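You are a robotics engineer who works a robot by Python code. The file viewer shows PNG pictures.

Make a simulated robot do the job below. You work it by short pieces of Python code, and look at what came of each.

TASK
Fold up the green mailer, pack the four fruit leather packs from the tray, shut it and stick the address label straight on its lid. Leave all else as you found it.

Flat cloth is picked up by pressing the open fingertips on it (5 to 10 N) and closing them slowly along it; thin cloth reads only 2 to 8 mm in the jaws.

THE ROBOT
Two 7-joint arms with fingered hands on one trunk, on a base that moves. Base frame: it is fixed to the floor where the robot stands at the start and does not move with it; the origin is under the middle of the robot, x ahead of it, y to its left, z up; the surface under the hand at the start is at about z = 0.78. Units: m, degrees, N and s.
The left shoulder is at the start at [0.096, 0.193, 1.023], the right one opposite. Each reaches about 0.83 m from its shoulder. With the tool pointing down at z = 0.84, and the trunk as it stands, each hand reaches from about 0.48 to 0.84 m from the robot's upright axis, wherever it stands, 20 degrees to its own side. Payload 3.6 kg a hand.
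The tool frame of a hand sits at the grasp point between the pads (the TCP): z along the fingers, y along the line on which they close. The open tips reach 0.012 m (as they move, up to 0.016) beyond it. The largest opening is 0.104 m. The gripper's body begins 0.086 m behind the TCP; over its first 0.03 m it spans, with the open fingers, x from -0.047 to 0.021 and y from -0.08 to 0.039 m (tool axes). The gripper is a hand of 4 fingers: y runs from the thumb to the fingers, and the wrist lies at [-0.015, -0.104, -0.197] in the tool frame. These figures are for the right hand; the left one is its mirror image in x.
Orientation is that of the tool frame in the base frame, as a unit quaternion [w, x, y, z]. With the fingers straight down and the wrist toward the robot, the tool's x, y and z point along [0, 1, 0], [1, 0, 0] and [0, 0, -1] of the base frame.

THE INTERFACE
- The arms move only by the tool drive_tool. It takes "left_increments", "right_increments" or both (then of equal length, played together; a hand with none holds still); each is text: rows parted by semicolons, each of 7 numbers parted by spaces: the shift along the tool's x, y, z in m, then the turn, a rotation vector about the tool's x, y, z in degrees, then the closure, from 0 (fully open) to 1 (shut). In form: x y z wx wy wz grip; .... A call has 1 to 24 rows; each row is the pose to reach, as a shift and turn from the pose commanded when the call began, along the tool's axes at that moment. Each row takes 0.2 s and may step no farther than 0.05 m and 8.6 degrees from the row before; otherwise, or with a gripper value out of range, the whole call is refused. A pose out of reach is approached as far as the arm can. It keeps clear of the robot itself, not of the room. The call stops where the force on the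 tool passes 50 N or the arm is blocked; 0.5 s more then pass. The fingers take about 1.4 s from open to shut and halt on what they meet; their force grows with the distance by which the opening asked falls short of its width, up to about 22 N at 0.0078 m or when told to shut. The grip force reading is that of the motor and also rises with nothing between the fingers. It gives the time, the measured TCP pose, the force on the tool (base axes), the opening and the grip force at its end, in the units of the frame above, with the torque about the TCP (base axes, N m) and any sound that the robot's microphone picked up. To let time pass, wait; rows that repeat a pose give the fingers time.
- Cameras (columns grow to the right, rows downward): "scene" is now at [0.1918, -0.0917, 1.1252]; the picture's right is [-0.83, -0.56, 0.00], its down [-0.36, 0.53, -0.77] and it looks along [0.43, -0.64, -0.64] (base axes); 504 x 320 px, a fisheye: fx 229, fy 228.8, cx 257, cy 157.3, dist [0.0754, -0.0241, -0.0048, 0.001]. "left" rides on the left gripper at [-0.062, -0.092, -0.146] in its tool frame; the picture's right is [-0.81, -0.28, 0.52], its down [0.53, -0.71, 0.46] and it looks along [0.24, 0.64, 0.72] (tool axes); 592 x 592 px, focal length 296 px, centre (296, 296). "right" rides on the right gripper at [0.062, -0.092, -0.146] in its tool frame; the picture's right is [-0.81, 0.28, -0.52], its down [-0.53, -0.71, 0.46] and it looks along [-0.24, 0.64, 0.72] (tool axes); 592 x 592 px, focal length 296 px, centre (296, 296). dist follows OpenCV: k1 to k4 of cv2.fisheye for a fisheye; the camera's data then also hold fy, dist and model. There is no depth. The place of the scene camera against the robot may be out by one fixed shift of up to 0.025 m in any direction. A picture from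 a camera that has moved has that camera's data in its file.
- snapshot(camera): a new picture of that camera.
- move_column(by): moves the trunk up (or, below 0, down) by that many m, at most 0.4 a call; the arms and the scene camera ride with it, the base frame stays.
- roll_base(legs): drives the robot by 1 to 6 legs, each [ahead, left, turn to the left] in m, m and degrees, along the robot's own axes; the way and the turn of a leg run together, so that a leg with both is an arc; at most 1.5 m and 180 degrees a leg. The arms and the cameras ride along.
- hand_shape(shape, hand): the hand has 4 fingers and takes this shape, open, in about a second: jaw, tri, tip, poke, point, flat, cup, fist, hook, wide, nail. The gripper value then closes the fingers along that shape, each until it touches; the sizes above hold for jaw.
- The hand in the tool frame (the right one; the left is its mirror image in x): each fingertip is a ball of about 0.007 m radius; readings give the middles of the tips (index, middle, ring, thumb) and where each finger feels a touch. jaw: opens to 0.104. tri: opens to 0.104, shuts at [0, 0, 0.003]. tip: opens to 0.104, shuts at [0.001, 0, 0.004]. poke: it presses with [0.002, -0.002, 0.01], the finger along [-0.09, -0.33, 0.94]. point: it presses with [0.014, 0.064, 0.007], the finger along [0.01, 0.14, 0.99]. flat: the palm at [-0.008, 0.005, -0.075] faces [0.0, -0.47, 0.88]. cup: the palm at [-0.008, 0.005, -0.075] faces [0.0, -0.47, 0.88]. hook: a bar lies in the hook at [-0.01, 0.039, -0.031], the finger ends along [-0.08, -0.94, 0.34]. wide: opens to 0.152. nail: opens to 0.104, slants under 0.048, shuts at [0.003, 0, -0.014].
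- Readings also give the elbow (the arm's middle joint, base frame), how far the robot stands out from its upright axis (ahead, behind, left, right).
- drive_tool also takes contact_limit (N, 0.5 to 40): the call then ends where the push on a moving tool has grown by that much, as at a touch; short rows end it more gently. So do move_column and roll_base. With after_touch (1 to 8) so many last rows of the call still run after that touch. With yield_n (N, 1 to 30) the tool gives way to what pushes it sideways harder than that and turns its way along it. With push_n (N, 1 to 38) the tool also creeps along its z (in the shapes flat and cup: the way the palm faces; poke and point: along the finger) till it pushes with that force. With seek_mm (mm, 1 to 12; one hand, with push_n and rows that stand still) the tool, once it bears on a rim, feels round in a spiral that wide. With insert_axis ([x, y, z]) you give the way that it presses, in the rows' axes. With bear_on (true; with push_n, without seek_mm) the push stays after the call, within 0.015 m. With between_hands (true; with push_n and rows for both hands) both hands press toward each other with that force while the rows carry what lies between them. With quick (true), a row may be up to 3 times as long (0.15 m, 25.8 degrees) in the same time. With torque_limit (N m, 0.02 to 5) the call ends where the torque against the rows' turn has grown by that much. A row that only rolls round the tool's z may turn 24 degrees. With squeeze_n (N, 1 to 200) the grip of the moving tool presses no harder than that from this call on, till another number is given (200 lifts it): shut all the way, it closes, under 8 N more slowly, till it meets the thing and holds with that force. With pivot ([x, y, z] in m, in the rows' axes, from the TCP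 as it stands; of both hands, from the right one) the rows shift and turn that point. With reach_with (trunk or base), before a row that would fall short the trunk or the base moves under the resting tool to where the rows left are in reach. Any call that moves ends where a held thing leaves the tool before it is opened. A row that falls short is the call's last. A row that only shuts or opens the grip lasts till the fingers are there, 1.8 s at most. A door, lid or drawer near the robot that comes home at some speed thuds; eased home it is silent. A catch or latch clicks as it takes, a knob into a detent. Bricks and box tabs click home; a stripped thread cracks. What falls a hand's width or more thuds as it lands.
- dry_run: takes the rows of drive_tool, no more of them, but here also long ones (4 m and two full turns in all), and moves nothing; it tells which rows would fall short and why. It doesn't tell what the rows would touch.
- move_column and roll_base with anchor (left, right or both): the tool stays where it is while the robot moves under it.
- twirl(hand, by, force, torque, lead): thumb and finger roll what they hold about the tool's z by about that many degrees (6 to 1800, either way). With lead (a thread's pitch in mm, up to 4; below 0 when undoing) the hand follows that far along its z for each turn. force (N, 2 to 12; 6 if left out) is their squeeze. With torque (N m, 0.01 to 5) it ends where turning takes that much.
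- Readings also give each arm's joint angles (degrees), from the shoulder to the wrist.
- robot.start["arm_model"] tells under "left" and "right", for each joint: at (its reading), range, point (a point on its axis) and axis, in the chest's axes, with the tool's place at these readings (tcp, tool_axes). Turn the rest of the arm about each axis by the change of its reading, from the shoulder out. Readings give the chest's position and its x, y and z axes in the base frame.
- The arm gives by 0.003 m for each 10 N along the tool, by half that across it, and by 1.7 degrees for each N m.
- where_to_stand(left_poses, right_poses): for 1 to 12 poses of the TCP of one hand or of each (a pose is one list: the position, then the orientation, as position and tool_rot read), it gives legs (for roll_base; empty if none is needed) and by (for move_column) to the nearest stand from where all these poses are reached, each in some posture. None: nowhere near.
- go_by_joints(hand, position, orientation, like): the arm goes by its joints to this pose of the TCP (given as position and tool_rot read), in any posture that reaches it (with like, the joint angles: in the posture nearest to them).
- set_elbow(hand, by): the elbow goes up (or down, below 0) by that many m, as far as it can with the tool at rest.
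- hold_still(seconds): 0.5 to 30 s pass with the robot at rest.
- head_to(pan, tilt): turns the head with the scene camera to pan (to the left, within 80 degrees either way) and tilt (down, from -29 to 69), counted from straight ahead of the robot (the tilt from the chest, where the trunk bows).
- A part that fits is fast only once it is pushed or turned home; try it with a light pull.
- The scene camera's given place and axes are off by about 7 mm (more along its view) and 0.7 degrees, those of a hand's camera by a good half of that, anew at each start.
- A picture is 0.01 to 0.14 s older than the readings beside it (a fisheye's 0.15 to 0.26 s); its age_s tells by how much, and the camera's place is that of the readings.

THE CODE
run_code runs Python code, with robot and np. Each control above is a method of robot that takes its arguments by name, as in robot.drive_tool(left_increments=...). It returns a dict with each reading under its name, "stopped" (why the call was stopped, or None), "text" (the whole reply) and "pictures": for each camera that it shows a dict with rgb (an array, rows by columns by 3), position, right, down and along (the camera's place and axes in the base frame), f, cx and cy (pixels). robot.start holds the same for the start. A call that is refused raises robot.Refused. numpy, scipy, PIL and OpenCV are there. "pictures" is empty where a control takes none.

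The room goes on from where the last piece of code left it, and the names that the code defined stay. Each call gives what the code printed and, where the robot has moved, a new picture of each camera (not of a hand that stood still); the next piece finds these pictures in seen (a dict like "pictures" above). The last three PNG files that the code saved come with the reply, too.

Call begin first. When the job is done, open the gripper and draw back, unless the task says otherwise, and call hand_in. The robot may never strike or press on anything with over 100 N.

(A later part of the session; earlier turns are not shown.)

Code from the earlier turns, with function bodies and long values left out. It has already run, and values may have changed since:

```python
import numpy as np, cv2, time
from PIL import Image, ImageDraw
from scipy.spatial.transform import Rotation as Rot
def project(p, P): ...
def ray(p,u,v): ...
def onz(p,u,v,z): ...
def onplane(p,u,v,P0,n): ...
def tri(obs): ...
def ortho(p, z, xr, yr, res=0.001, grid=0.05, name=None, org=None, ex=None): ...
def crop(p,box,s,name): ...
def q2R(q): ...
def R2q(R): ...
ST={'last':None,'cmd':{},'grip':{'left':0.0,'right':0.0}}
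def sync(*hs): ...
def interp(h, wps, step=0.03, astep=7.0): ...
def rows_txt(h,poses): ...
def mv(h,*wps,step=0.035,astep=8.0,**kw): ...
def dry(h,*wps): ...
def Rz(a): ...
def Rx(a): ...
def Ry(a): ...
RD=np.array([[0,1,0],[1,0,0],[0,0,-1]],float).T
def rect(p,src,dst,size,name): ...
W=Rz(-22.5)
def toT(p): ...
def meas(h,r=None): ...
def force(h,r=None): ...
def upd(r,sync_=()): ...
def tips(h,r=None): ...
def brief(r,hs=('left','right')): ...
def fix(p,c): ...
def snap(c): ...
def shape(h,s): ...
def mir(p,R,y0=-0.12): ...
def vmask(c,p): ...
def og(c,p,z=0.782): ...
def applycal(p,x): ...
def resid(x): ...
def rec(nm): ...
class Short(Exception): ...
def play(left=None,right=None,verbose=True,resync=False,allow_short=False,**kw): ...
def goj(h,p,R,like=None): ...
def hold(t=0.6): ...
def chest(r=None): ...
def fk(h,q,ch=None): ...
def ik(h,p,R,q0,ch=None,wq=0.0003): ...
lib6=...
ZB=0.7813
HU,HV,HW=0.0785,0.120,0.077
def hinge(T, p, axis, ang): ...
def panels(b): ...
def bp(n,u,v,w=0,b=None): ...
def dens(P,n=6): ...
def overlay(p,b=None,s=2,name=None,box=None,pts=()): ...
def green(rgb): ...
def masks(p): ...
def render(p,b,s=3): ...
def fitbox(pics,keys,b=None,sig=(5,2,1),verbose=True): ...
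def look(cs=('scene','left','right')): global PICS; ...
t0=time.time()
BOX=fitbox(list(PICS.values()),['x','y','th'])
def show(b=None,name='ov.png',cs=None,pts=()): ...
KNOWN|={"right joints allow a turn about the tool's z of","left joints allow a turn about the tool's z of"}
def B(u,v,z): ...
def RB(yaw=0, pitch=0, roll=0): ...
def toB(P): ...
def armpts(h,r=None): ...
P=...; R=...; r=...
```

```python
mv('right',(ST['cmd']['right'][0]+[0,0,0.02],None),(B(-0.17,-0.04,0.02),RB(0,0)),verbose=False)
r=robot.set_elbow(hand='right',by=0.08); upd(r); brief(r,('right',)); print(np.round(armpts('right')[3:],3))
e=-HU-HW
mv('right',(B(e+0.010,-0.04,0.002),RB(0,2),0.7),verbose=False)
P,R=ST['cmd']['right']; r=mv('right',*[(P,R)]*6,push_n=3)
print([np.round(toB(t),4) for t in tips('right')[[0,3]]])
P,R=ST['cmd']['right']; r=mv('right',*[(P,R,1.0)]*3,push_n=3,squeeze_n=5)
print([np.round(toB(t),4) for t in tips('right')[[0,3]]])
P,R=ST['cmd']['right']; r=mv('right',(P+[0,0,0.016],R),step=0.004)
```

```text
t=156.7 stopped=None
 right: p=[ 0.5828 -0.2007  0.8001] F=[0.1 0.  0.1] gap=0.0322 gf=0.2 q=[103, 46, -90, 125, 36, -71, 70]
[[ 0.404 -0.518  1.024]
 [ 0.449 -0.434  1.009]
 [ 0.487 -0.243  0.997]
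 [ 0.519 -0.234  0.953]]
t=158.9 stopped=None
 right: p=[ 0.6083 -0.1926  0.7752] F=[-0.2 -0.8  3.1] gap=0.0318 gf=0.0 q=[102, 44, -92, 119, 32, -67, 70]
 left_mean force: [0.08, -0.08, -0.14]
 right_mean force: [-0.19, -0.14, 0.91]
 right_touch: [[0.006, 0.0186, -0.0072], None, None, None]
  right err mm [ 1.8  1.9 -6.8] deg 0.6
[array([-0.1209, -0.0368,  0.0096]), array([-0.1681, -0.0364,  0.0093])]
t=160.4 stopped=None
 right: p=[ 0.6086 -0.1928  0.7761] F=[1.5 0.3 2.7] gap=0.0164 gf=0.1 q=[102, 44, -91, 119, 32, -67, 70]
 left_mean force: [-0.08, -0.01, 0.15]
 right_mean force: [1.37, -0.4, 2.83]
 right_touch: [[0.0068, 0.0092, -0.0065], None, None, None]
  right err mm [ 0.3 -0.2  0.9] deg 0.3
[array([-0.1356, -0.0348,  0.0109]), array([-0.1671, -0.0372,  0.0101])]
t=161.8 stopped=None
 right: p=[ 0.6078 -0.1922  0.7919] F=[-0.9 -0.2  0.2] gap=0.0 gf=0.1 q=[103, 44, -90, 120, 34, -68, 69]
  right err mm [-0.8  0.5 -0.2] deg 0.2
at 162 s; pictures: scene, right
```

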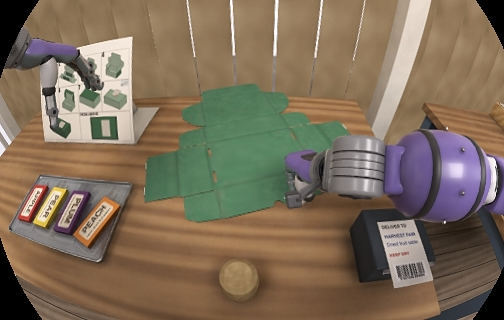

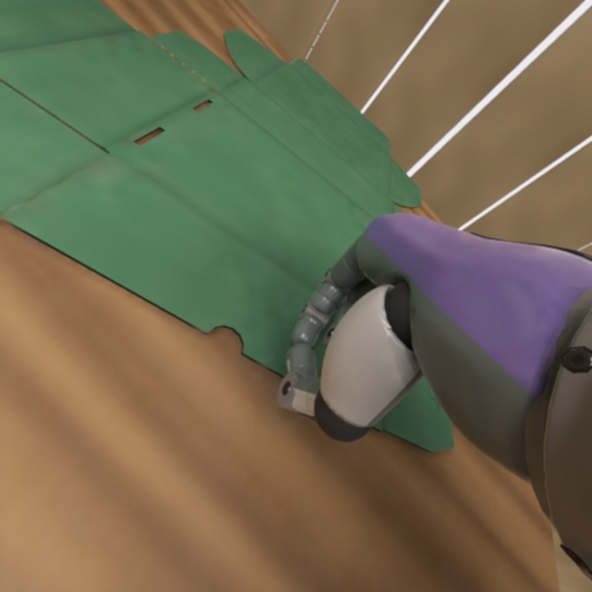

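```python
look(); BOX=fitbox(list(PICS.values()),['x','y','th'],sig=(3,1))
TH=np.array([0.0016,-0.0229,-0.0142])
R=RB(0,5)
mv('right',(ST['cmd']['right'][0]+[0,0,0.004],None,0.7),(B(e-0.018,-0.04,0.02)-R@TH,R,0.7),(B(e-0.018,-0.04,0.012)-R@TH,R,0.7),verbose=False,squeeze_n=200)
P,R=ST['cmd']['right']; r=mv('right',*[(P,R)]*8,push_n=3,verbose=False)
def stat(h='right'):
    r=ST['last']; t=r.get(h+'_touch'); p,R=meas(h)
    print('tips',[np.round(toB(x)*1000,1).tolist() for x in tips(h)[[0,3]]],'F',np.round(Rz(-BOX['th'])@force(h),1),'touch',None if t is None else [None if x is None else np.round(toB(p+R@np.array(x))*1000,1).tolist() for x in t],r.get('sound',''))
stat()
P,R=ST['cmd']['right']; fw=Rz(BOX['th'])[:,0]
for i in range(7):
    P=P+fw*0.004
    r=mv('right',(P,R),step=0.002,verbose=False); stat()
look(); b=fitbox(list(PICS.values()),['x','y','th','F'],sig=(3,1))
```

```text
fit {'x': 0.7342, 'y': -0.1157, 'th': 16.3} cost 888.3
tips [[-127.9, -40.1, 11.5], [-174.2, -39.1, 8.4]] F [-0.5  1.   4.1] touch [None, None, None, [-175.6, -42.9, 0.8]] 
tips [[-124.7, -39.4, 11.7], [-171.9, -39.7, 8.3]] F [-1.2  0.8  2.9] touch [None, None, None, [-172.4, -41.0, 0.9]] 
tips [[-118.8, -39.7, 11.5], [-166.0, -38.8, 8.0]] F [-1.2  0.2  2.4] touch [[-122.6, -34.2, 2.8], None, None, [-166.8, -41.7, 0.5]] 
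tips [[-115.5, -39.3, 11.7], [-162.7, -38.4, 8.2]] F [-1.1 -1.2  3.1] touch [[-119.3, -35.0, 5.3], None, None, [-164.2, -40.7, 0.8]] 
tips [[-112.5, -38.5, 11.0], [-159.3, -38.2, 8.4]] F [-1.3  0.2  2.8] touch [[-115.8, -34.0, 4.1], None, None, [-155.1, -42.0, 1.5]] 
tips [[-110.4, -38.0, 11.0], [-156.5, -38.7, 8.4]] F [-1.1 -0.   2. ] touch [[-112.4, -33.7, 2.8], None, None, [-154.2, -42.0, 1.3]] 
tips [[-104.6, -38.2, 11.1], [-152.1, -37.9, 7.7]] F [-1.8 -0.5  3.5] touch [[-109.0, -33.9, 2.6], None, None, [-151.0, -41.1, 0.7]] 
tips [[-99.5, -38.0, 10.2], [-146.3, -37.4, 7.4]] F [-1.5  0.   3.1] touch [[-103.5, -34.7, 2.5], None, None, [-145.3, -41.5, -0.4]] 
fit {'x': 0.7477, 'y': -0.1097, 'th': 16.9, 'F': -1.7} cost 975.2
at 170 s; pictures: scene, right
```

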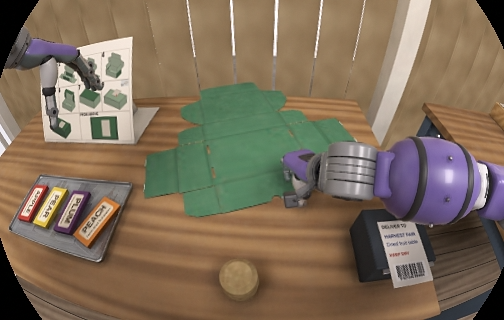

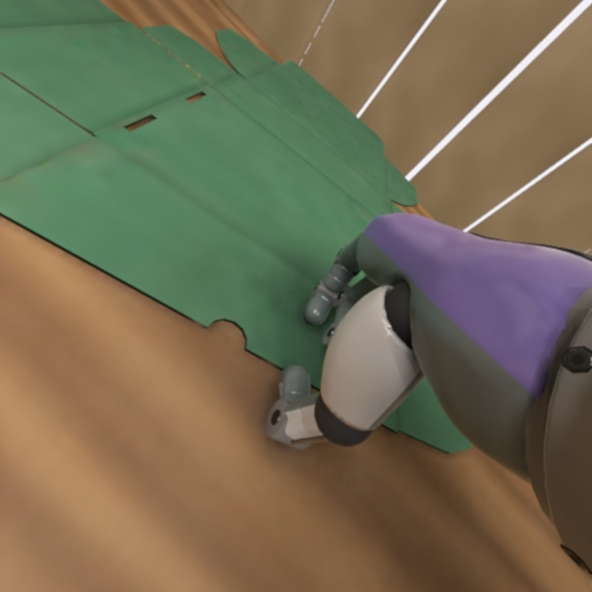

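```python
BOX=b; BOX['F']=0
P,R=ST['cmd']['right']; mv('right',(P-fw*0.004+[0,0,0.002],R),verbose=False)
shape('left','poke')
RL=RB(-45,0)
mv('left',(B(0.0,0.15,0.15),RL),(B(0.0,0.07,0.03),RL))
r=mv('left',(B(0.0,0.07,0.0),RL),step=0.002,contact_limit=2,verbose=False)
P,R=ST['cmd']['left']; r=mv('left',*[(P,R)]*6,push_n=8,bear_on=True); stat('left')
```

```text
t=174.9 stopped=None
 left: p=[ 0.7247 -0.043   0.8097] F=[ 0.8 -1.1  0.6] gap=0.0 gf=0.1 q=[87, 28, -53, 88, 47, -70, 18]
  left err mm [-2.6 -0.3 -0.3] deg 0.4
t=177.4 stopped=stopped in row 10 (left hand): the force on the tool changed by as much as was asked; the commanded pose now lies on the row's line, as far along as the tool got
 left: p=[ 0.7261 -0.043   0.793 ] F=[ 0.8 -0.4  1.3] gap=0.0 gf=0.0 q=[86, 28, -53, 87, 46, -68, 17]
 left_touch: [[-0.0049, 0.0025, 0.0105], None, None, None]
 stopped in row 10 (left hand): the force on the tool changed by as much as was asked; the commanded pose now lies on the row's line, as far along as the tool got
  left err mm [-1.2 -0.3 13. ] deg 0.4
t=178.7 stopped=None
 left: p=[ 0.7257 -0.0427  0.7928] F=[ 1.2 -2.2  8.6] gap=0.0 gf=0.0 q=[85, 28, -53, 88, 46, -67, 17]
 left_mean force: [0.12, -1.19, 6.22]
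 left_still pressing with: 8
 left_touch: [[-0.0059, 0.0039, 0.0113], None, None, None]
 right_mean force: [-0.04, 0.07, -0.29]
  left err mm [-0.4  0.3 -0.2] deg 0.5
tips [[-2.2, 67.8, 10.0], [-9.1, 68.6, 52.8]] F [ 0.5 -2.5  8.6] touch [[-2.9, 63.4, 1.5], None, None, None]
at 179 s; pictures: scene, right, left
```

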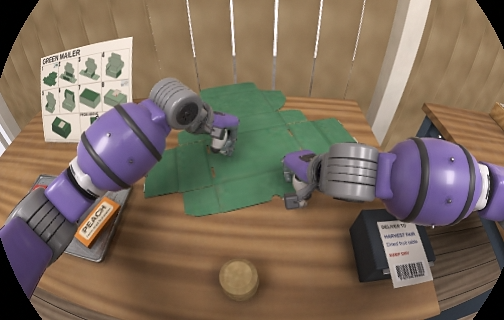

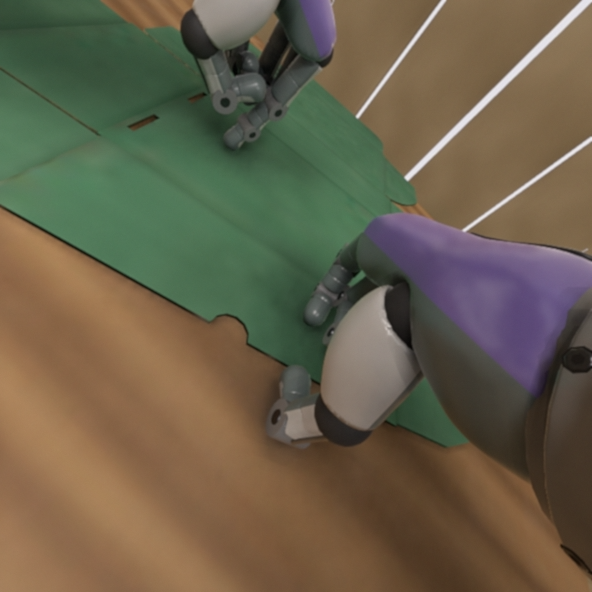

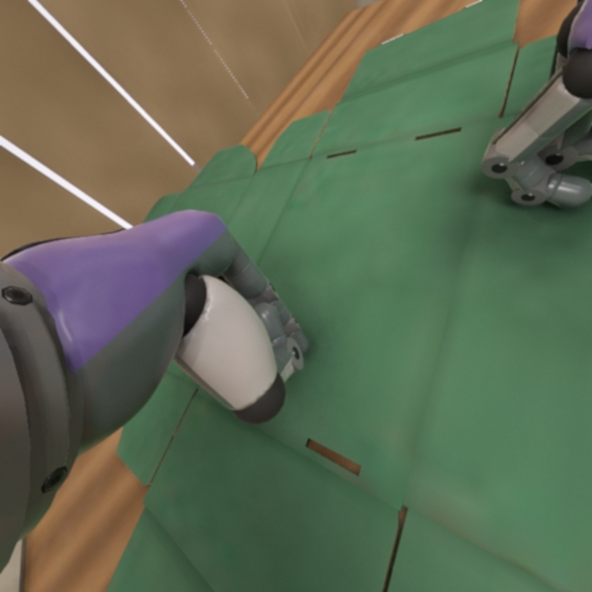

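```python
R=RB(0,7)
mv('right',(ST['cmd']['right'][0]+[0,0,0.01],None,0.5),verbose=False); hold(0.5)
TH=np.array(ST['last']['right_fingertips'][3]); print(TH)
mv('right',(B(e-0.014,-0.04,0.02)-R@TH,R),(B(e-0.014,-0.04,0.011)-R@TH,R),verbose=False)
P,R=ST['cmd']['right']; r=mv('right',*[(P,R)]*8,push_n=3,verbose=False); stat()
P,R=ST['cmd']['right']; fw=Rz(BOX['th'])[:,0]
for i in range(8):
    P=P+fw*0.002
    r=mv('right',(P,R),step=0.002,verbose=False); stat()
    if (Rz(-BOX['th'])@force('right'))[0]<-4: break
```

```text
[-0.0004 -0.034  -0.0121]
tips [[-102.5, -39.1, 15.2], [-169.0, -39.3, 8.0]] F [ 0.1 -0.4  4.2] touch [None, None, None, [-163.2, -42.8, -0.8]] 
tips [[-100.1, -38.8, 16.0], [-168.2, -38.4, 8.1]] F [-2.2 -0.7  5.2] touch [None, None, None, [-162.7, -42.5, 0.5]] 
tips [[-98.3, -39.2, 16.4], [-164.5, -38.1, 9.4]] F [-1.5 -0.2  2.1] touch [None, None, None, [-159.7, -41.8, 0.6]] 
tips [[-96.5, -38.3, 14.7], [-162.6, -37.6, 7.5]] F [-1.3 -0.2  3.6] touch [None, None, None, [-157.3, -41.1, -1.9]] 
tips [[-93.7, -38.7, 16.0], [-159.9, -37.3, 8.9]] F [-0.4 -0.8  0.8] touch [None, None, None, [-155.1, -39.6, 0.7]] 
tips [[-94.6, -39.5, 15.7], [-160.8, -38.1, 8.8]] F [-3.4 -0.5  5.8] touch [None, None, None, [-156.2, -38.9, 1.4]] 
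tips [[-90.6, -38.7, 16.4], [-158.8, -36.1, 8.7]] F [-3.9  0.   4.7] touch [None, None, None, [-153.0, -37.5, 2.2]] 
tips [[-90.5, -40.0, 16.7], [-158.7, -37.4, 9.2]] F [-5.4  0.1  3.9] touch [None, None, None, [-153.1, -39.1, 2.6]]
at 188 s; pictures: scene, right, left
```

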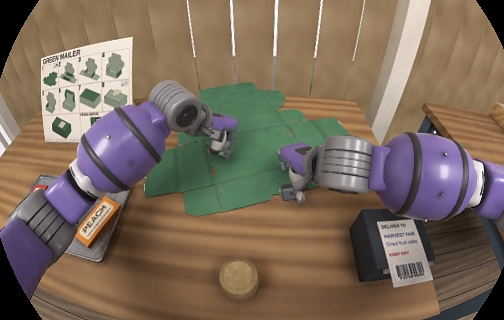

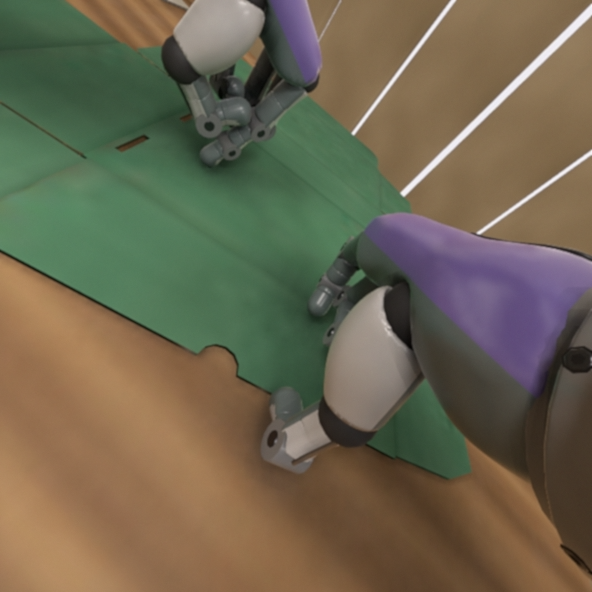

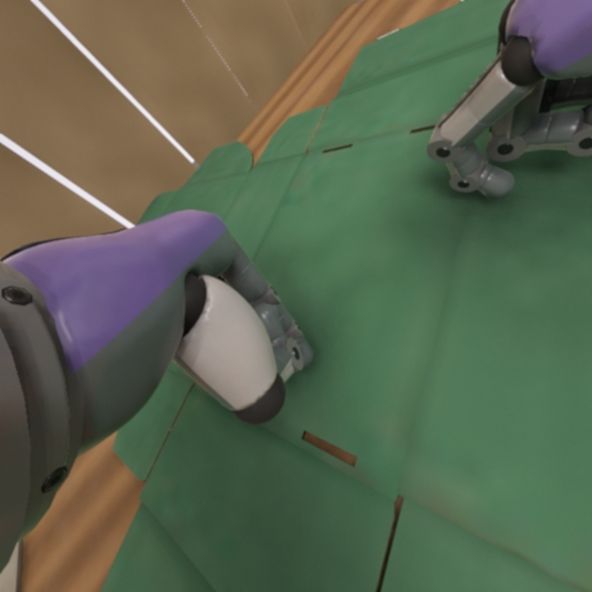

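```python
for i in range(8):
    P=P+[0,0,0.0012]+fw*0.0002
    r=mv('right',(P,R),verbose=False); stat()
look(); b=fitbox(list(PICS.values()),['x','y','th','F'],sig=(3,1))
```

```text
tips [[-90.2, -39.8, 16.9], [-157.1, -38.5, 9.2]] F [-5.2 -1.1  2.7] touch [None, None, None, [-152.2, -39.6, 3.0]] 
tips [[-88.9, -38.5, 17.0], [-154.7, -36.4, 10.0]] F [-4.1 -0.3 -0.5] touch [None, None, None, [-150.0, -39.2, 2.9]] 
tips [[-88.4, -38.8, 17.5], [-154.2, -36.6, 10.5]] F [-2.6 -1.4 -0.4] touch [None, None, None, [-149.7, -40.2, 2.5]] 
tips [[-89.0, -39.6, 18.2], [-154.8, -37.4, 11.0]] F [-2.6 -1.3  0.2] touch [None, None, None, [-150.0, -40.6, 3.6]] 
tips [[-88.4, -39.1, 19.6], [-154.3, -36.9, 12.6]] F [-3.3 -1.  -1.7] touch [None, None, None, [-150.4, -39.9, 5.2]] 
tips [[-89.0, -39.8, 19.7], [-154.8, -37.6, 12.5]] F [-3.8 -1.9 -1.4] touch [None, None, None, [-151.0, -40.3, 3.8]] 
tips [[-88.3, -39.5, 22.9], [-153.5, -38.6, 16.5]] F [-0.2  1.1  0.5] touch None 
tips [[-86.9, -39.4, 25.1], [-152.9, -37.8, 17.4]] F [-0.1  0.7 -0.4] touch None 
fit {'x': 0.7512, 'y': -0.1076, 'th': 18.1, 'F': -0.3} cost 849.2
at 193 s; pictures: scene, right
```

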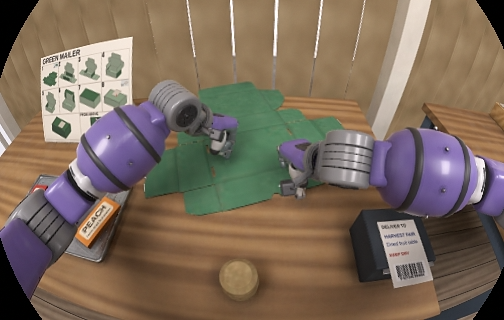

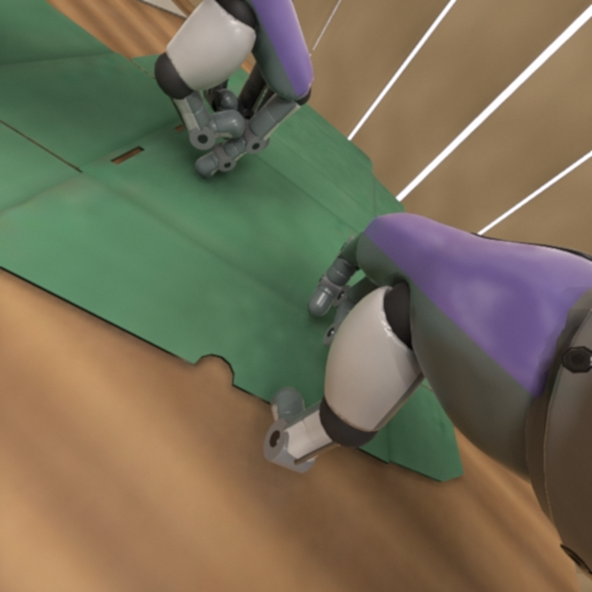

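```python
BOX=b; BOX['F']=0
sync('left')
play(left=interp('left',[(ST['cmd']['left'][0]+[0,0,0.04],None)]),right=interp('right',[(B(e+0.01,-0.045,0.025),RB(0,14))]),verbose=False)
shape('left','jaw')
RL=RB(-70,0)@Rx(-0.5)
mv('left',(B(0.03,0.05,0.05),RL),(B(0.03,0.05,0.017),RL))
P,R=ST['cmd']['left']; r=mv('left',*[(P,R)]*10,push_n=20,bear_on=True); stat('left')
R=RB(0,14)
mv('right',(B(e-0.012,-0.04,0.02)-R@TH,R),(B(e-0.012,-0.04,0.011)-R@TH,R),verbose=False)
P,R=ST['cmd']['right']; r=mv('right',*[(P,R)]*8,push_n=2,verbose=False); stat()
P,R=ST['cmd']['right']; fw=Rz(BOX['th'])[:,0]
for i in range(9):
    P=P+fw*0.002
    r=mv('right',(P,R),step=0.002,verbose=False); stat()
    if (Rz(-BOX['th'])@force('right'))[0]<-6: break
```

```text
t=196.5 stopped=None
 left: p=[ 0.765 -0.052  0.794] F=[-2.2  0.4  6.4] gap=0.0951 gf=0.0 q=[92, 21, -50, 64, 67, -64, -25]
 left_touch: [None, [0.0088, 0.0611, 0.0124], None, None]
  left err mm [ 0.9 -1.2 -3. ] deg 0.5
t=198.9 stopped=None
 left: p=[ 0.7655 -0.0516  0.7931] F=[-5.   4.8 19.5] gap=0.0937 gf=0.0 q=[91, 21, -50, 64, 67, -63, -26]
 left_mean force: [-2.08, 5.1, 18.15]
 left_still pressing with: 20
 left_touch: [None, [0.0084, 0.0625, 0.0122], None, [-0.003, -0.0637, 0.0079]]
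 right_mean force: [-0.08, -0.09, 0.01]
  left err mm [ 1.3 -0.8 -3.9] deg 1.4
tips [[45.3, -8.7, 11.7], [11.1, 104.1, 10.8]] F [-3.3  6.2 19.5] touch [None, [60.4, -7.4, 3.0], None, [6.8, 107.5, 3.2]] 
tips [[-101.5, -40.2, 23.3], [-166.0, -39.8, 7.1]] F [-0.2 -0.9  1.5] touch [None, None, None, [-166.4, -40.5, -0.1]] 
tips [[-100.8, -41.1, 24.3], [-165.3, -40.8, 7.9]] F [0.  0.7 0.3] touch None 
tips [[-98.2, -39.8, 24.6], [-163.1, -38.5, 7.8]] F [0.2 0.  0. ] touch None 
tips [[-97.1, -39.8, 23.5], [-162.0, -38.6, 6.7]] F [-1.  -0.6 -0.2] touch [None, None, None, [-157.0, -38.6, 3.8]] 
tips [[-95.2, -40.2, 24.9], [-160.9, -40.6, 9.7]] F [-2.5 -0.1  2.2] touch [None, None, None, [-158.0, -41.7, 3.2]] 
tips [[-95.9, -40.2, 24.7], [-161.5, -40.1, 9.1]] F [-6.9  0.2  4.7] touch [None, None, None, [-157.7, -41.1, 1.8]]
at 206 s; pictures: scene, right, left
```

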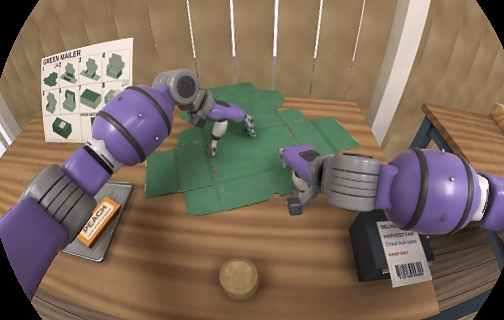

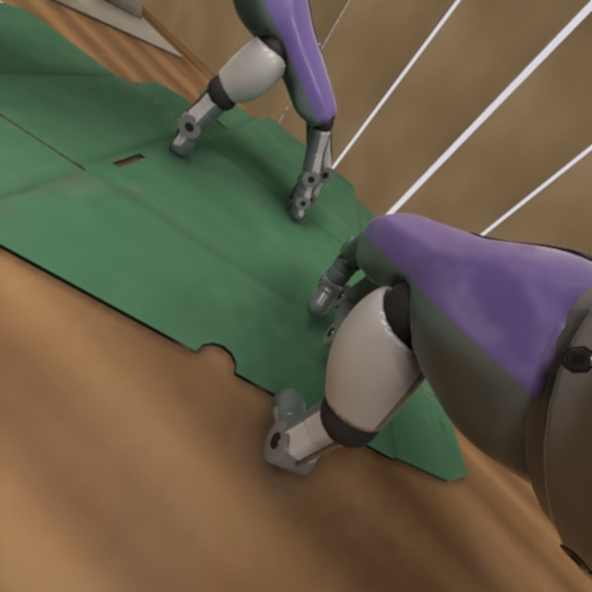

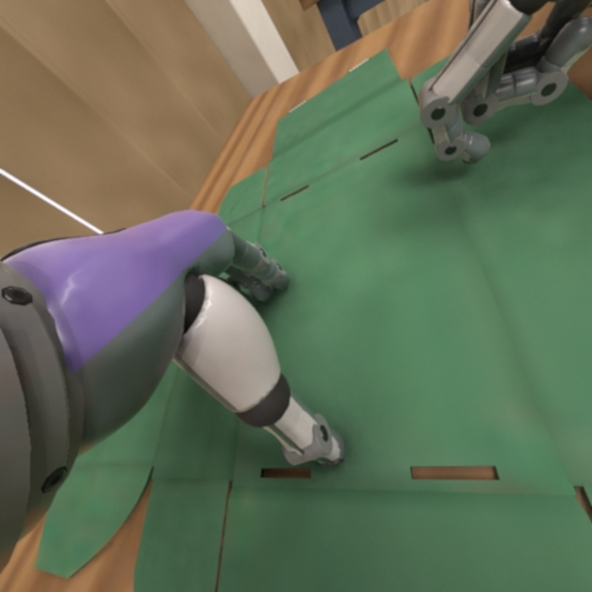

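```python
for i in range(10):
    Fx=(Rz(-BOX['th'])@force('right'))[0]
    P=P+[0,0,0.0015]+fw*np.clip((6.5+Fx)*0.0002,-0.001,0.001)
    r=mv('right',(P,R),verbose=False); stat()
    if r.get('right_touch') is None: break
look(); b=fitbox(list(PICS.values()),['x','y','th','F'],sig=(3,1))
```

```text
tips [[-95.0, -41.7, 22.8], [-161.2, -39.9, 6.6]] F [-7.2 -4.4 -0.2] touch [None, None, None, [-154.7, -40.4, 0.2]] 
tips [[-95.5, -42.5, 24.6], [-160.5, -40.2, 8.8]] F [-8.3 -3.  -0.6] touch [None, None, None, [-156.0, -40.4, 2.7]] 
tips [[-95.2, -41.8, 26.5], [-159.8, -38.5, 11.4]] F [-6.3 -3.9 -1. ] touch [None, None, None, [-154.8, -39.8, 4.8]] 
tips [[-93.6, -41.7, 27.6], [-158.7, -39.4, 11.1]] F [-6.  -2.4 -0.6] touch [None, None, None, [-153.2, -39.6, 6.1]] 
tips [[-94.8, -41.5, 29.5], [-159.9, -39.0, 13.0]] F [-4.4 -2.  -1.1] touch [None, None, None, [-154.8, -38.8, 8.0]] 
tips [[-95.0, -41.3, 30.6], [-160.2, -38.8, 14.1]] F [-4.8 -2.4 -1.8] touch [None, None, None, [-154.3, -39.0, 7.5]] 
tips [[-94.7, -41.1, 31.1], [-159.9, -38.6, 14.6]] F [-5.8 -1.2 -1.6] touch [None, None, None, [-154.2, -38.7, 9.1]] 
tips [[-92.8, -40.1, 33.2], [-157.9, -37.6, 16.7]] F [-5.3 -1.6 -1.8] touch [None, None, None, [-151.8, -37.8, 11.6]] 
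tips [[-93.0, -40.6, 33.9], [-158.1, -38.1, 17.4]] F [-5.5 -1.2 -1.6] touch [None, None, None, [-152.1, -38.7, 12.1]] 
tips [[-94.3, -40.7, 36.3], [-159.4, -38.3, 19.7]] F [-4.6 -1.2 -2.2] touch [None, None, None, [-153.7, -38.5, 13.2]] 
fit {'x': 0.7518, 'y': -0.1065, 'th': 18.0, 'F': 9.8} cost 1567.5
at 216 s; pictures: scene, right
```

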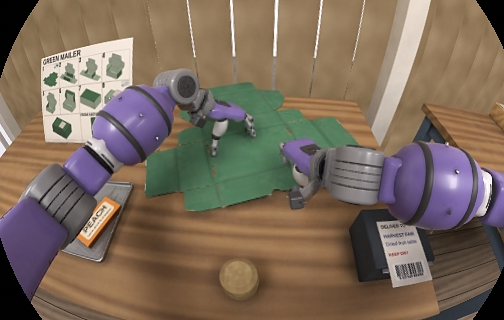

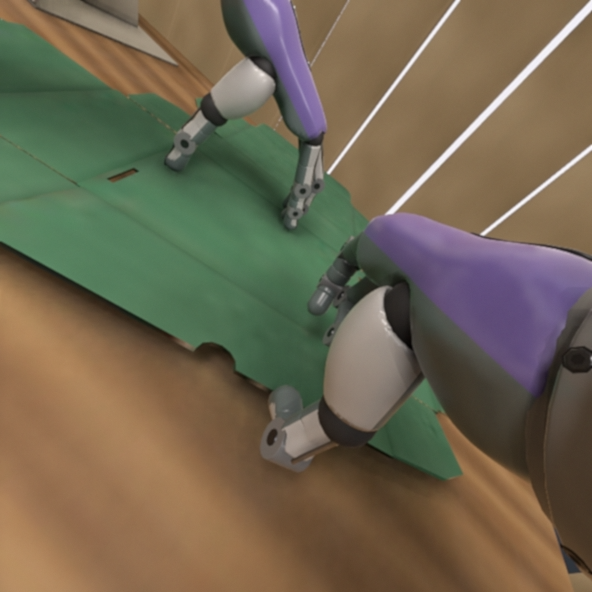

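```python
up=np.array([0,0,1.]); ang=9.8
while ang<52:
    a=np.radians(ang); rad=-fw*np.cos(a)+up*np.sin(a); tan=fw*np.sin(a)+up*np.cos(a)
    F=force('right'); fr=F@rad; ft=F@tan
    da=2.5 if ang<20 else 4
    a2=np.radians(ang+da); rad2=-fw*np.cos(a2)+up*np.sin(a2)
    P=P+0.077*(rad2-rad)-rad*np.clip((4.5-fr)*0.0003,-0.001,0.001); ang+=da
    r=mv('right',(P,R),verbose=False); print(round(ang,1),'fr,ft',round(fr,1),round(ft,1),end=' '); stat()
    if r.get('right_touch') is None: break
look(); b=fitbox(list(PICS.values()),['x','y','th','F'],b=dict(BOX,F=ang),sig=(3,1))
```

```text
12.3 fr,ft 4.2 -3.0 tips [[-92.1, -42.5, 39.8], [-158.2, -40.8, 22.8]] F [-4.9  0.8 -1.9] touch [None, None, None, [-151.3, -40.8, 17.3]] 
14.8 fr,ft 4.4 -2.9 tips [[-92.5, -41.1, 43.0], [-157.4, -38.8, 27.4]] F [-4.4 -1.8 -1.6] touch [None, None, None, [-151.6, -38.6, 20.5]] 
17.3 fr,ft 3.8 -2.7 tips [[-91.0, -42.1, 45.9], [-154.9, -40.3, 31.0]] F [-5.7 -0.9 -1.4] touch [None, None, None, [-150.4, -38.0, 24.4]] 
19.8 fr,ft 5.1 -3.0 tips [[-89.4, -40.6, 48.7], [-154.0, -38.7, 32.2]] F [-4.8 -0.2 -2. ] touch [None, None, None, [-148.4, -35.3, 27.9]] 
22.3 fr,ft 3.8 -3.5 tips [[-88.5, -41.5, 51.1], [-154.0, -40.5, 34.5]] F [-4.8 -0.6 -2.5] touch [None, None, None, [-148.7, -35.6, 28.8]] 
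26.3 fr,ft 3.5 -4.1 tips [[-85.2, -40.6, 56.7], [-150.4, -39.3, 41.6]] F [-3.8 -1.3 -2.1] touch [None, None, None, [-145.1, -34.0, 35.5]] 
30.3 fr,ft 2.5 -3.6 tips [[-82.2, -41.4, 61.5], [-147.4, -40.2, 46.5]] F [-6.2 -1.1 -0.8] touch [None, None, None, [-141.7, -34.8, 41.0]] 
34.3 fr,ft 5.0 -3.8 tips [[-81.2, -41.5, 65.8], [-147.1, -39.2, 49.2]] F [-4.5 -0.7 -1.4] touch [None, None, None, [-141.6, -36.7, 44.0]] 
38.3 fr,ft 2.9 -3.7 tips [[-75.2, -41.6, 70.0], [-140.1, -39.8, 55.0]] F [-4.  -0.9 -1. ] touch [None, None, None, [-134.0, -36.2, 48.3]] 
42.3 fr,ft 2.6 -3.3 tips [[-72.5, -40.2, 76.1], [-137.3, -38.4, 61.0]] F [-5.  -0.6  0.2] touch [None, None, None, [-132.1, -37.9, 53.7]] 
46.3 fr,ft 3.8 -3.2 tips [[-69.0, -42.4, 78.3], [-134.2, -41.3, 61.9]] F [-5.4 -0.7  1.1] touch [None, None, None, [-129.4, -41.8, 55.5]] 
50.3 fr,ft 4.5 -3.1 tips [[-64.8, -42.6, 82.6], [-130.9, -40.1, 66.2]] F [-5.5 -0.4  0.6] touch [None, None, None, [-124.4, -42.6, 59.3]] 
54.3 fr,ft 4.0 -3.8 tips [[-59.2, -41.0, 86.2], [-124.9, -39.2, 69.8]] F [-5.6 -0.8  1. ] touch [None, None, None, [-118.5, -40.6, 63.0]] 
fit {'x': 0.751, 'y': -0.107, 'th': 18.1, 'F': 60.3} cost 1168.9
at 229 s; pictures: scene, right
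```

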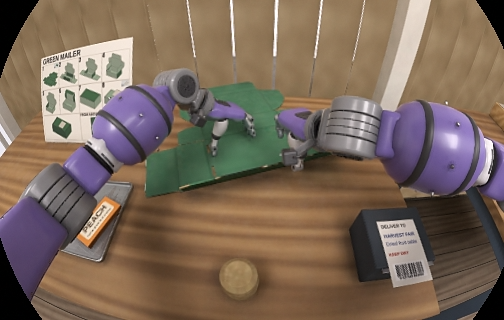

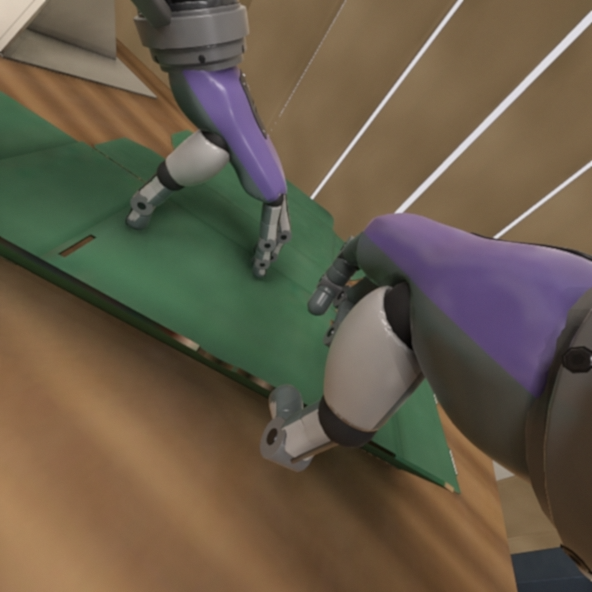

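```python
def tgo(h,tipB,R,tip,**kw):
    return mv(h,(B(*tipB)-R@tip,R),**kw)
for u,z in [(-0.115,0.069),(-0.10,0.068),(-0.086,0.066),(-0.072,0.065),(-0.062,0.064)]:
    tgo('right',(u,-0.04,z),R,TH,step=0.004,verbose=False); stat()
look(); b=fitbox(list(PICS.values()),['x','y','th','F'],b=dict(BOX,F=110),sig=(3,1))
for u in (-0.072,-0.082,-0.092,-0.102,-0.115):
    tgo('right',(u,-0.04,0.064),R,TH,step=0.004,verbose=False); stat()
look(); b=fitbox(list(PICS.values()),['x','y','th','F'],b=dict(BOX,F=80),sig=(3,1)); show(b)
```

```text
tips [[-53.1, -38.6, 89.9], [-117.8, -37.2, 75.4]] F [-7.7 -1.8  8.4] touch [None, None, None, [-112.3, -38.5, 70.0]] 
tips [[-36.0, -39.5, 84.1], [-102.3, -36.8, 65.0]] F [-3.5  0.2 -0.4] touch [None, None, None, [-96.6, -36.3, 67.8]] 
tips [[-22.6, -40.6, 82.9], [-87.0, -39.2, 67.4]] F [-4.2  0.8  1.5] touch [None, None, None, [-80.1, -38.4, 67.1]] 
tips [[-8.9, -39.5, 81.7], [-74.5, -37.2, 66.3]] F [-3.8  0.5  0.9] touch [None, None, None, [-67.9, -40.5, 58.5]] 
tips [[1.3, -40.3, 79.3], [-64.7, -37.6, 63.5]] F [-4.1  0.1  0.7] touch [None, None, None, [-58.3, -41.4, 54.9]] 
fit {'x': 0.7514, 'y': -0.1067, 'th': 17.8, 'F': 111.6} cost 1467.4
tips [[-8.1, -39.9, 79.4], [-73.6, -37.0, 63.1]] F [-0.5  0.6  0.6] touch [None, None, None, [-66.3, -40.5, 56.5]] 
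tips [[-17.8, -40.8, 81.1], [-83.3, -37.9, 64.8]] F [-0.4 -0.  -0.1] touch [None, None, None, [-74.5, -37.8, 64.7]] 
tips [[-26.8, -41.2, 79.7], [-92.3, -38.3, 63.4]] F [-0.1 -0.   0.2] touch [None, None, None, [-83.6, -39.1, 65.1]] 
tips [[-37.7, -39.8, 80.7], [-102.7, -38.4, 65.0]] F [0.6 0.5 0. ] touch None 
tips [[-51.0, -39.9, 80.4], [-115.9, -38.5, 64.7]] F [ 0.3 -0.1  0.5] touch None 
fit {'x': 0.7523, 'y': -0.1067, 'th': 18.1, 'F': 80.7} cost 1148.3
at 246 s; pictures: scene, right, ov.png
```

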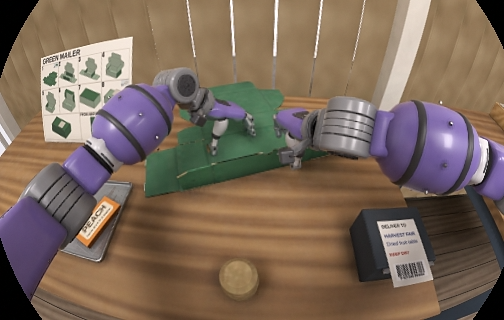

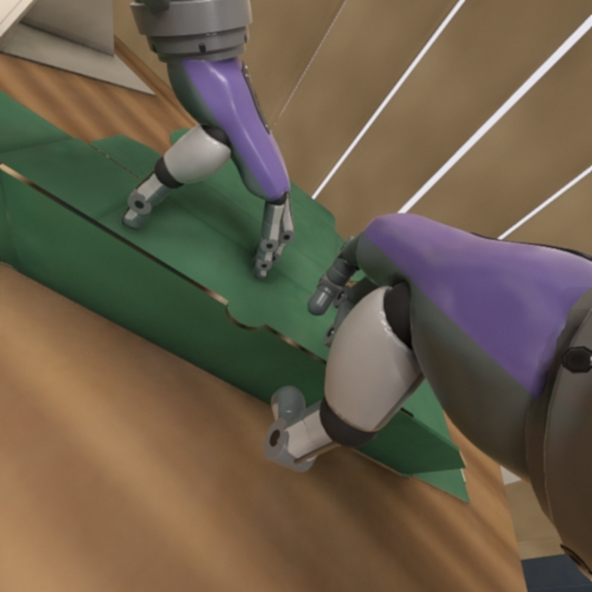

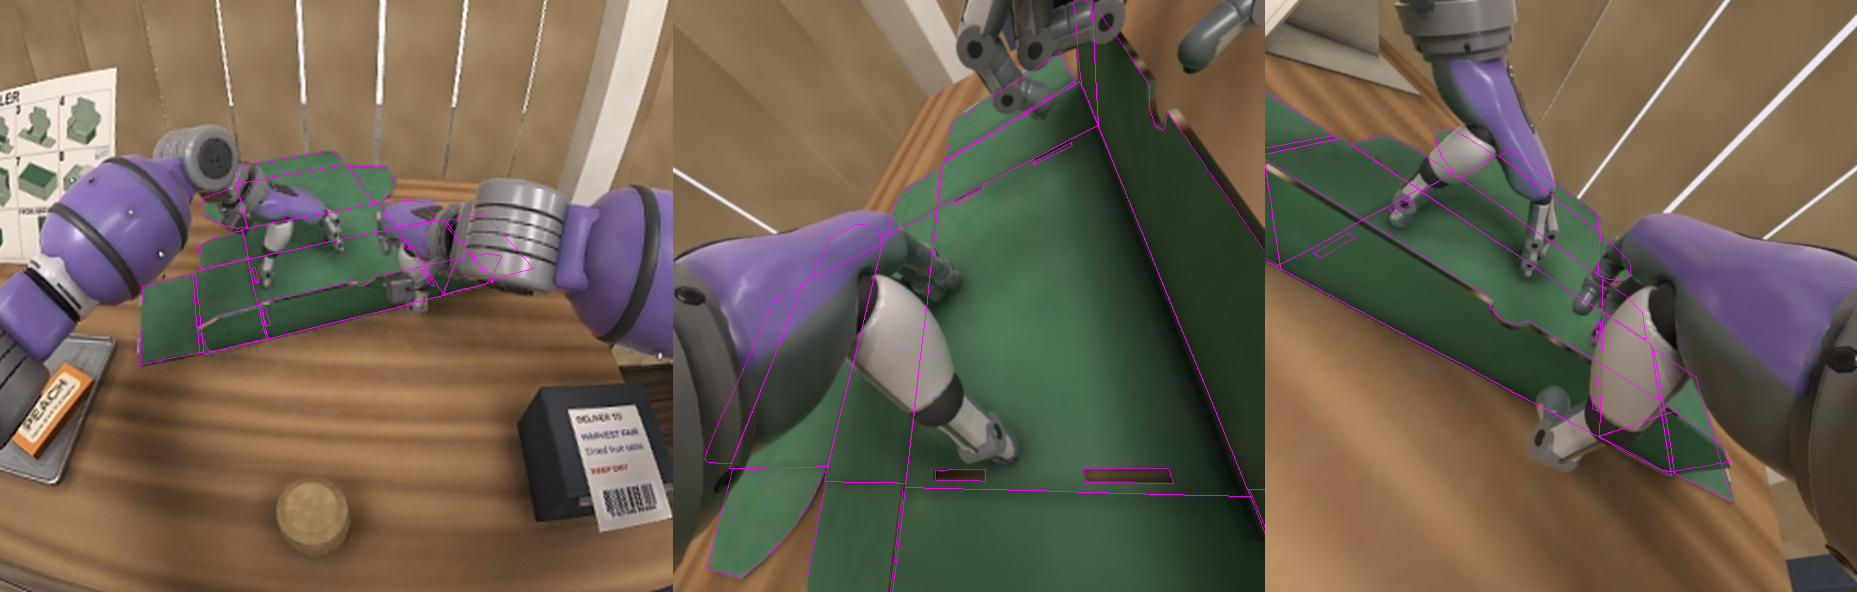

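```python
BOX=b
hold(3); look(); b=fitbox(list(PICS.values()),['F'],sig=(2,1))
for u,z in [(-0.09,0.064),(-0.07,0.062),(-0.060,0.058),(-0.053,0.055)]:
    tgo('right',(u,-0.04,z),R,TH,step=0.004,verbose=False); stat()
look(); b=fitbox(list(PICS.values()),['x','y','th','F'],b=dict(BOX,F=122),sig=(3,1))
tgo('right',(-0.115,-0.04,0.064),R,TH,step=0.008,verbose=False); hold(2)
look(); b=fitbox(list(PICS.values()),['x','y','th','F','FL','FR'],b=dict(BOX,F=90),sig=(3,1)); BOX=b
```

```text
fit {'F': 80.1} cost 1162.7
tips [[-25.4, -41.2, 80.5], [-90.4, -39.8, 64.8]] F [-0.4 -0.6  0.2] touch [None, None, None, [-82.9, -40.3, 65.1]] 
tips [[-4.6, -40.7, 78.6], [-70.8, -40.1, 61.5]] F [-1.7  0.6  0. ] touch [None, None, None, [-64.1, -43.6, 54.5]] 
tips [[4.4, -41.6, 75.9], [-60.5, -39.0, 60.9]] F [-4.2 -1.6  0.6] touch [None, None, None, [-54.6, -43.8, 52.9]] 
tips [[10.7, -41.2, 71.8], [-54.0, -39.0, 55.9]] F [-4.5 -0.7  1.1] touch [None, None, None, [-47.8, -42.2, 48.4]] 
fit {'x': 0.7512, 'y': -0.1078, 'th': 17.9, 'F': 124.2} cost 1064.1
fit {'x': 0.7509, 'y': -0.1079, 'th': 17.9, 'F': 94.9, 'FL': 0.6, 'FR': 0.7} cost 1049.3
at 264 s; pictures: scene
```

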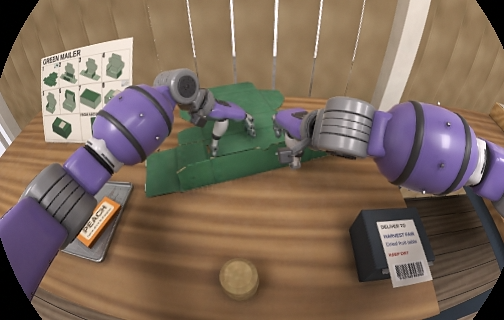

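```python
sync('left')
play(left=interp('left',[(ST['cmd']['left'][0]+[0,0,0.12],None),([0.62,0.18,0.98],Rz(-25)@RD)]),right=interp('right',[(B(-0.085,-0.04,0.10),RB(0,5)),(B(-0.075,-0.035,0.12),RB(0,0))]),verbose=False)
shape('right','jaw')
mv('right',(None,None,0.6),verbose=False)
mv('right',(B(-0.0735,-0.035,0.055),RB(0,-4)),verbose=False)
r=mv('right',(None,None,1.0),squeeze_n=15); hold(0.6); brief(ST['last'],('right',))
look(); BOX=fitbox(list(PICS.values()),['x','y','th','F'],sig=(3,1))
```

```text
t=276.2 stopped=None
 right: p=[ 0.6924 -0.1628  0.8358] F=[0.4 0.4 0.6] gap=0.0 gf=14.7 q=[111, 32, -86, 96, 55, -67, 52]
 left_mean force: [-0.02, -0.15, -0.07]
 right_mean force: [-0.19, -0.04, 0.15]
 right_touch: [[0.0069, -0.0018, 0.0041], [-0.0109, -0.0026, 0.0037], [-0.0279, -0.0024, 0.0017], [0.0004, -0.006, 0.0028]]
  right err mm [0.7 1.  0.8] deg 0.4
t=276.8 stopped=None
 right: p=[ 0.6924 -0.1627  0.8359] F=[-0.4  0.8 -0.8] gap=0.0 gf=15.0 q=[111, 32, -86, 96, 55, -67, 52]
 left_mean force: [0.0, 0.04, -0.03]
 right_mean force: [-0.05, 0.33, 0.24]
 right_touch: [[0.0062, -0.0017, 0.0037], [-0.0109, -0.0019, 0.0032], [-0.0271, -0.0018, 0.0006], [0.0003, -0.0052, 0.0034]]
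fit {'x': 0.7504, 'y': -0.1084, 'th': 17.9, 'F': 95.7} cost 1623.7
at 277 s; pictures: scene, right, left
```

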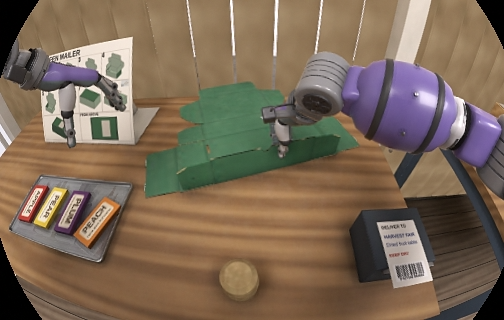

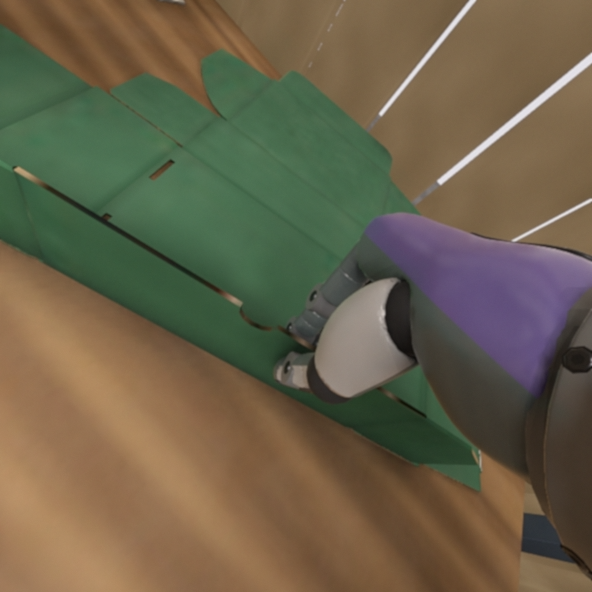

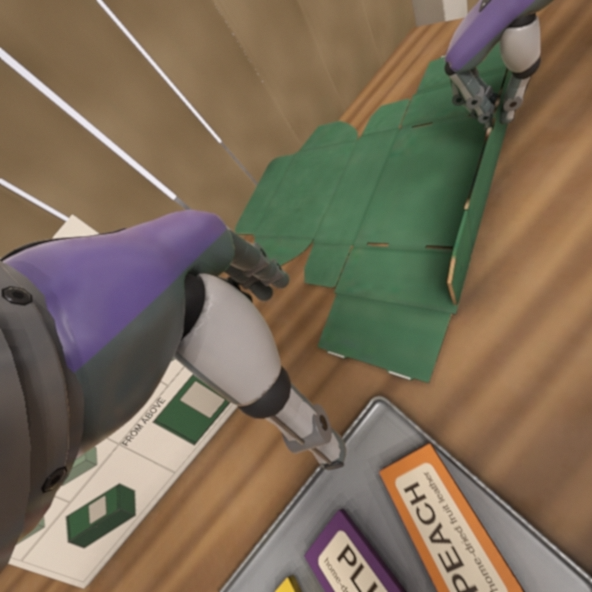

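```python
def carry(h,x,y,th,n=16,**kw):
    P,R=ST['cmd'][h]; c=np.array([BOX['x'],BOX['y'],0]); poses=[]
    for t in np.linspace(0,1,n+1)[1:]:
        Q=Rz((th-BOX['th'])*t); poses.append((c+(np.array([x,y,0])-c)*t+Q@(P-c),Q@R,ST['grip'][h]))
    r=play(**{h:poses},**kw); BOX.update(x=x,y=y,th=th); return r
carry('right',0.66,-0.13,0.0)
look(); BOX=fitbox(list(PICS.values()),['x','y','th','F'],sig=(8,3,1)); show()
```

```text
t=280.4 stopped=None
 right: p=[ 0.5871 -0.1652  0.8358] F=[ 0.3 -0.4  0.3] gap=0.0 gf=14.9 q=[108, 35, -86, 122, 44, -90, 86]
 right_touch: [[0.0058, -0.002, 0.0033], [-0.0108, -0.0018, 0.0043], [-0.0273, -0.0017, 0.0012], [0.0007, -0.0043, 0.0023]]
  right err mm [-0.1 -0.5  0.8] deg 0.5
fit {'x': 0.6615, 'y': -0.1298, 'th': 0.5, 'F': 91.5} cost 1758.7
at 280 s; pictures: scene, right, ov.png
```

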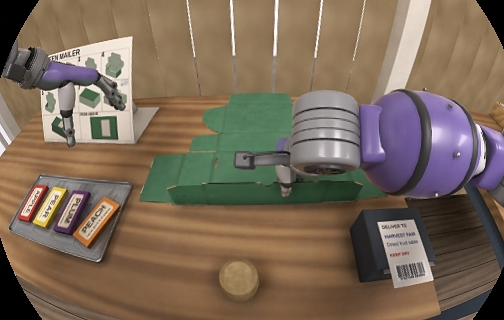

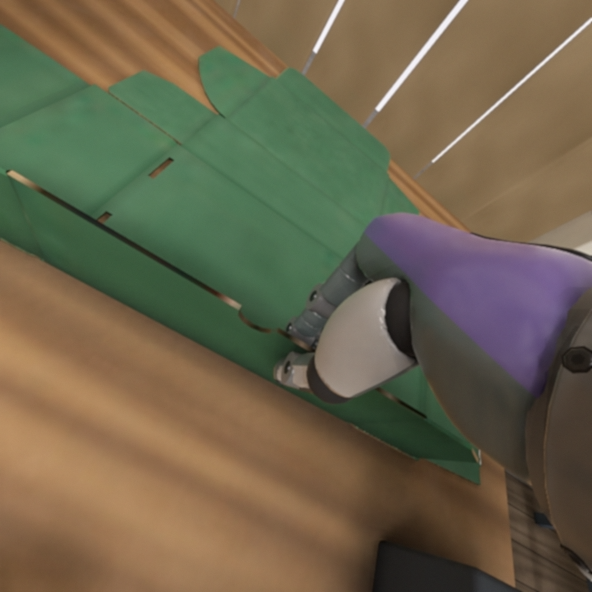

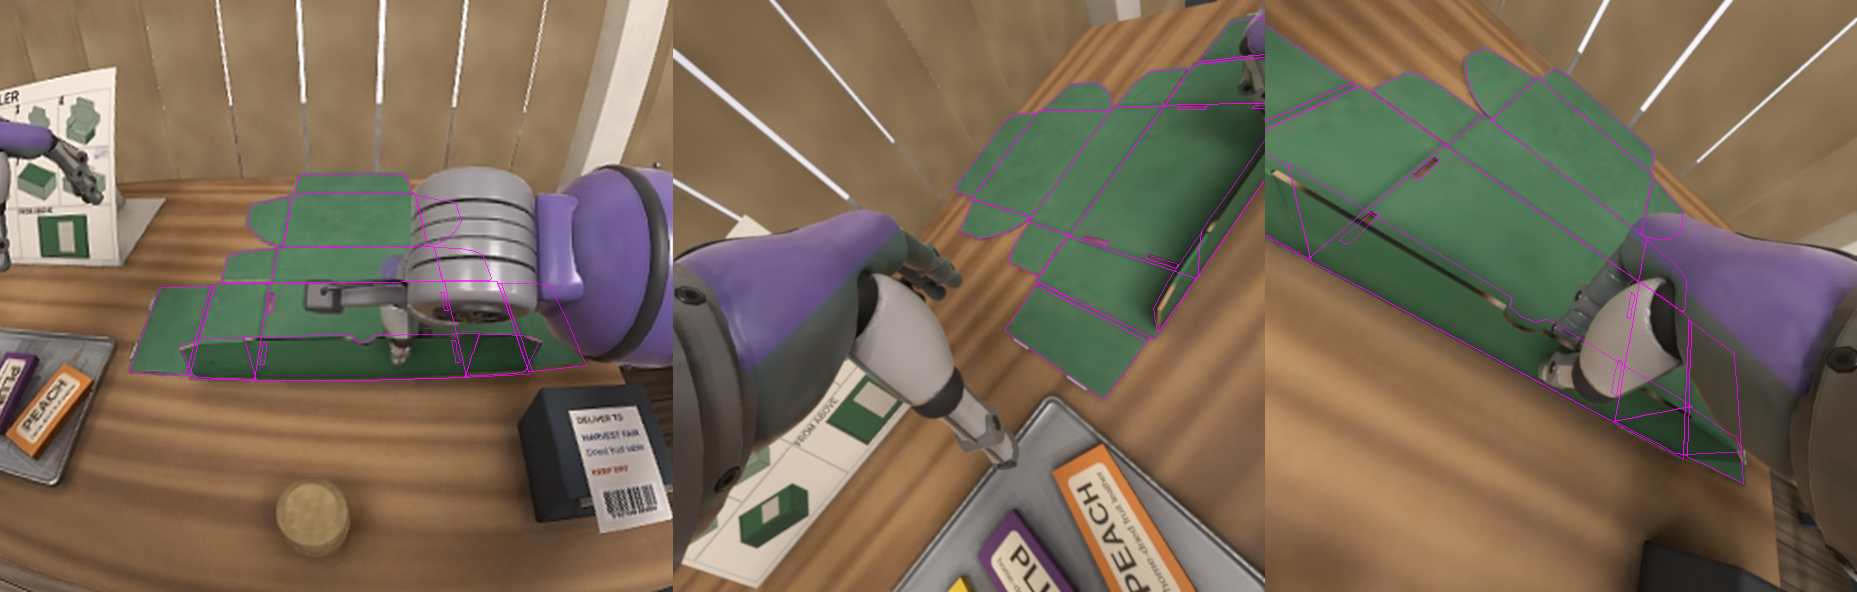

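```python
carry('right',0.64,-0.13,0.0,n=5,verbose=False)
mv('right',(None,None,0.6),verbose=False,squeeze_n=200)
mv('right',(B(-0.0735,-0.035,0.12),RB(0,0)),(B(0.10,-0.16,0.14),RB(0,0)),verbose=False)
look(); BOX=fitbox(list(PICS.values()),['x','y','th','F'],sig=(3,1))
def pose7(P,R): return [float(v) for v in W@P]+R2q(W@R)
IX=np.array([-0.0005,0.0327,-0.0114])
R=RB(0,-10); P=B(0.305,-0.135,0.008)-R@IX
print(dry('right',(P,R)))
print(robot.where_to_stand(left_poses=[pose7(B(-0.02,0.0,0.013),RB(-80,0))],right_poses=[pose7(P,R)])['text'])
```

```text
fit {'x': 0.6402, 'y': -0.1306, 'th': -0.4, 'F': 91.5} cost 1424.6
right hand would fall short: row 1 (row 1: the arm is stretched; short by 0.063 m and 3.0 degrees; no clear posture reaches the last pose from here; it does with the base 0.1 m ahead and 0.0 to the left and the trunk moved by -0.15; with reach_with the robot looks for a place from which the rows are in reach)
right fingertips at the last pose, as now bent (base frame): [[0.765, -0.6, 0.774], [0.758, -0.616, 0.774], [0.752, -0.632, 0.778], [0.711, -0.584, 0.785]]
legs: [[0.225, 0.075, 0.0]]
by: 0.0
at 286 s; pictures: scene, right
```

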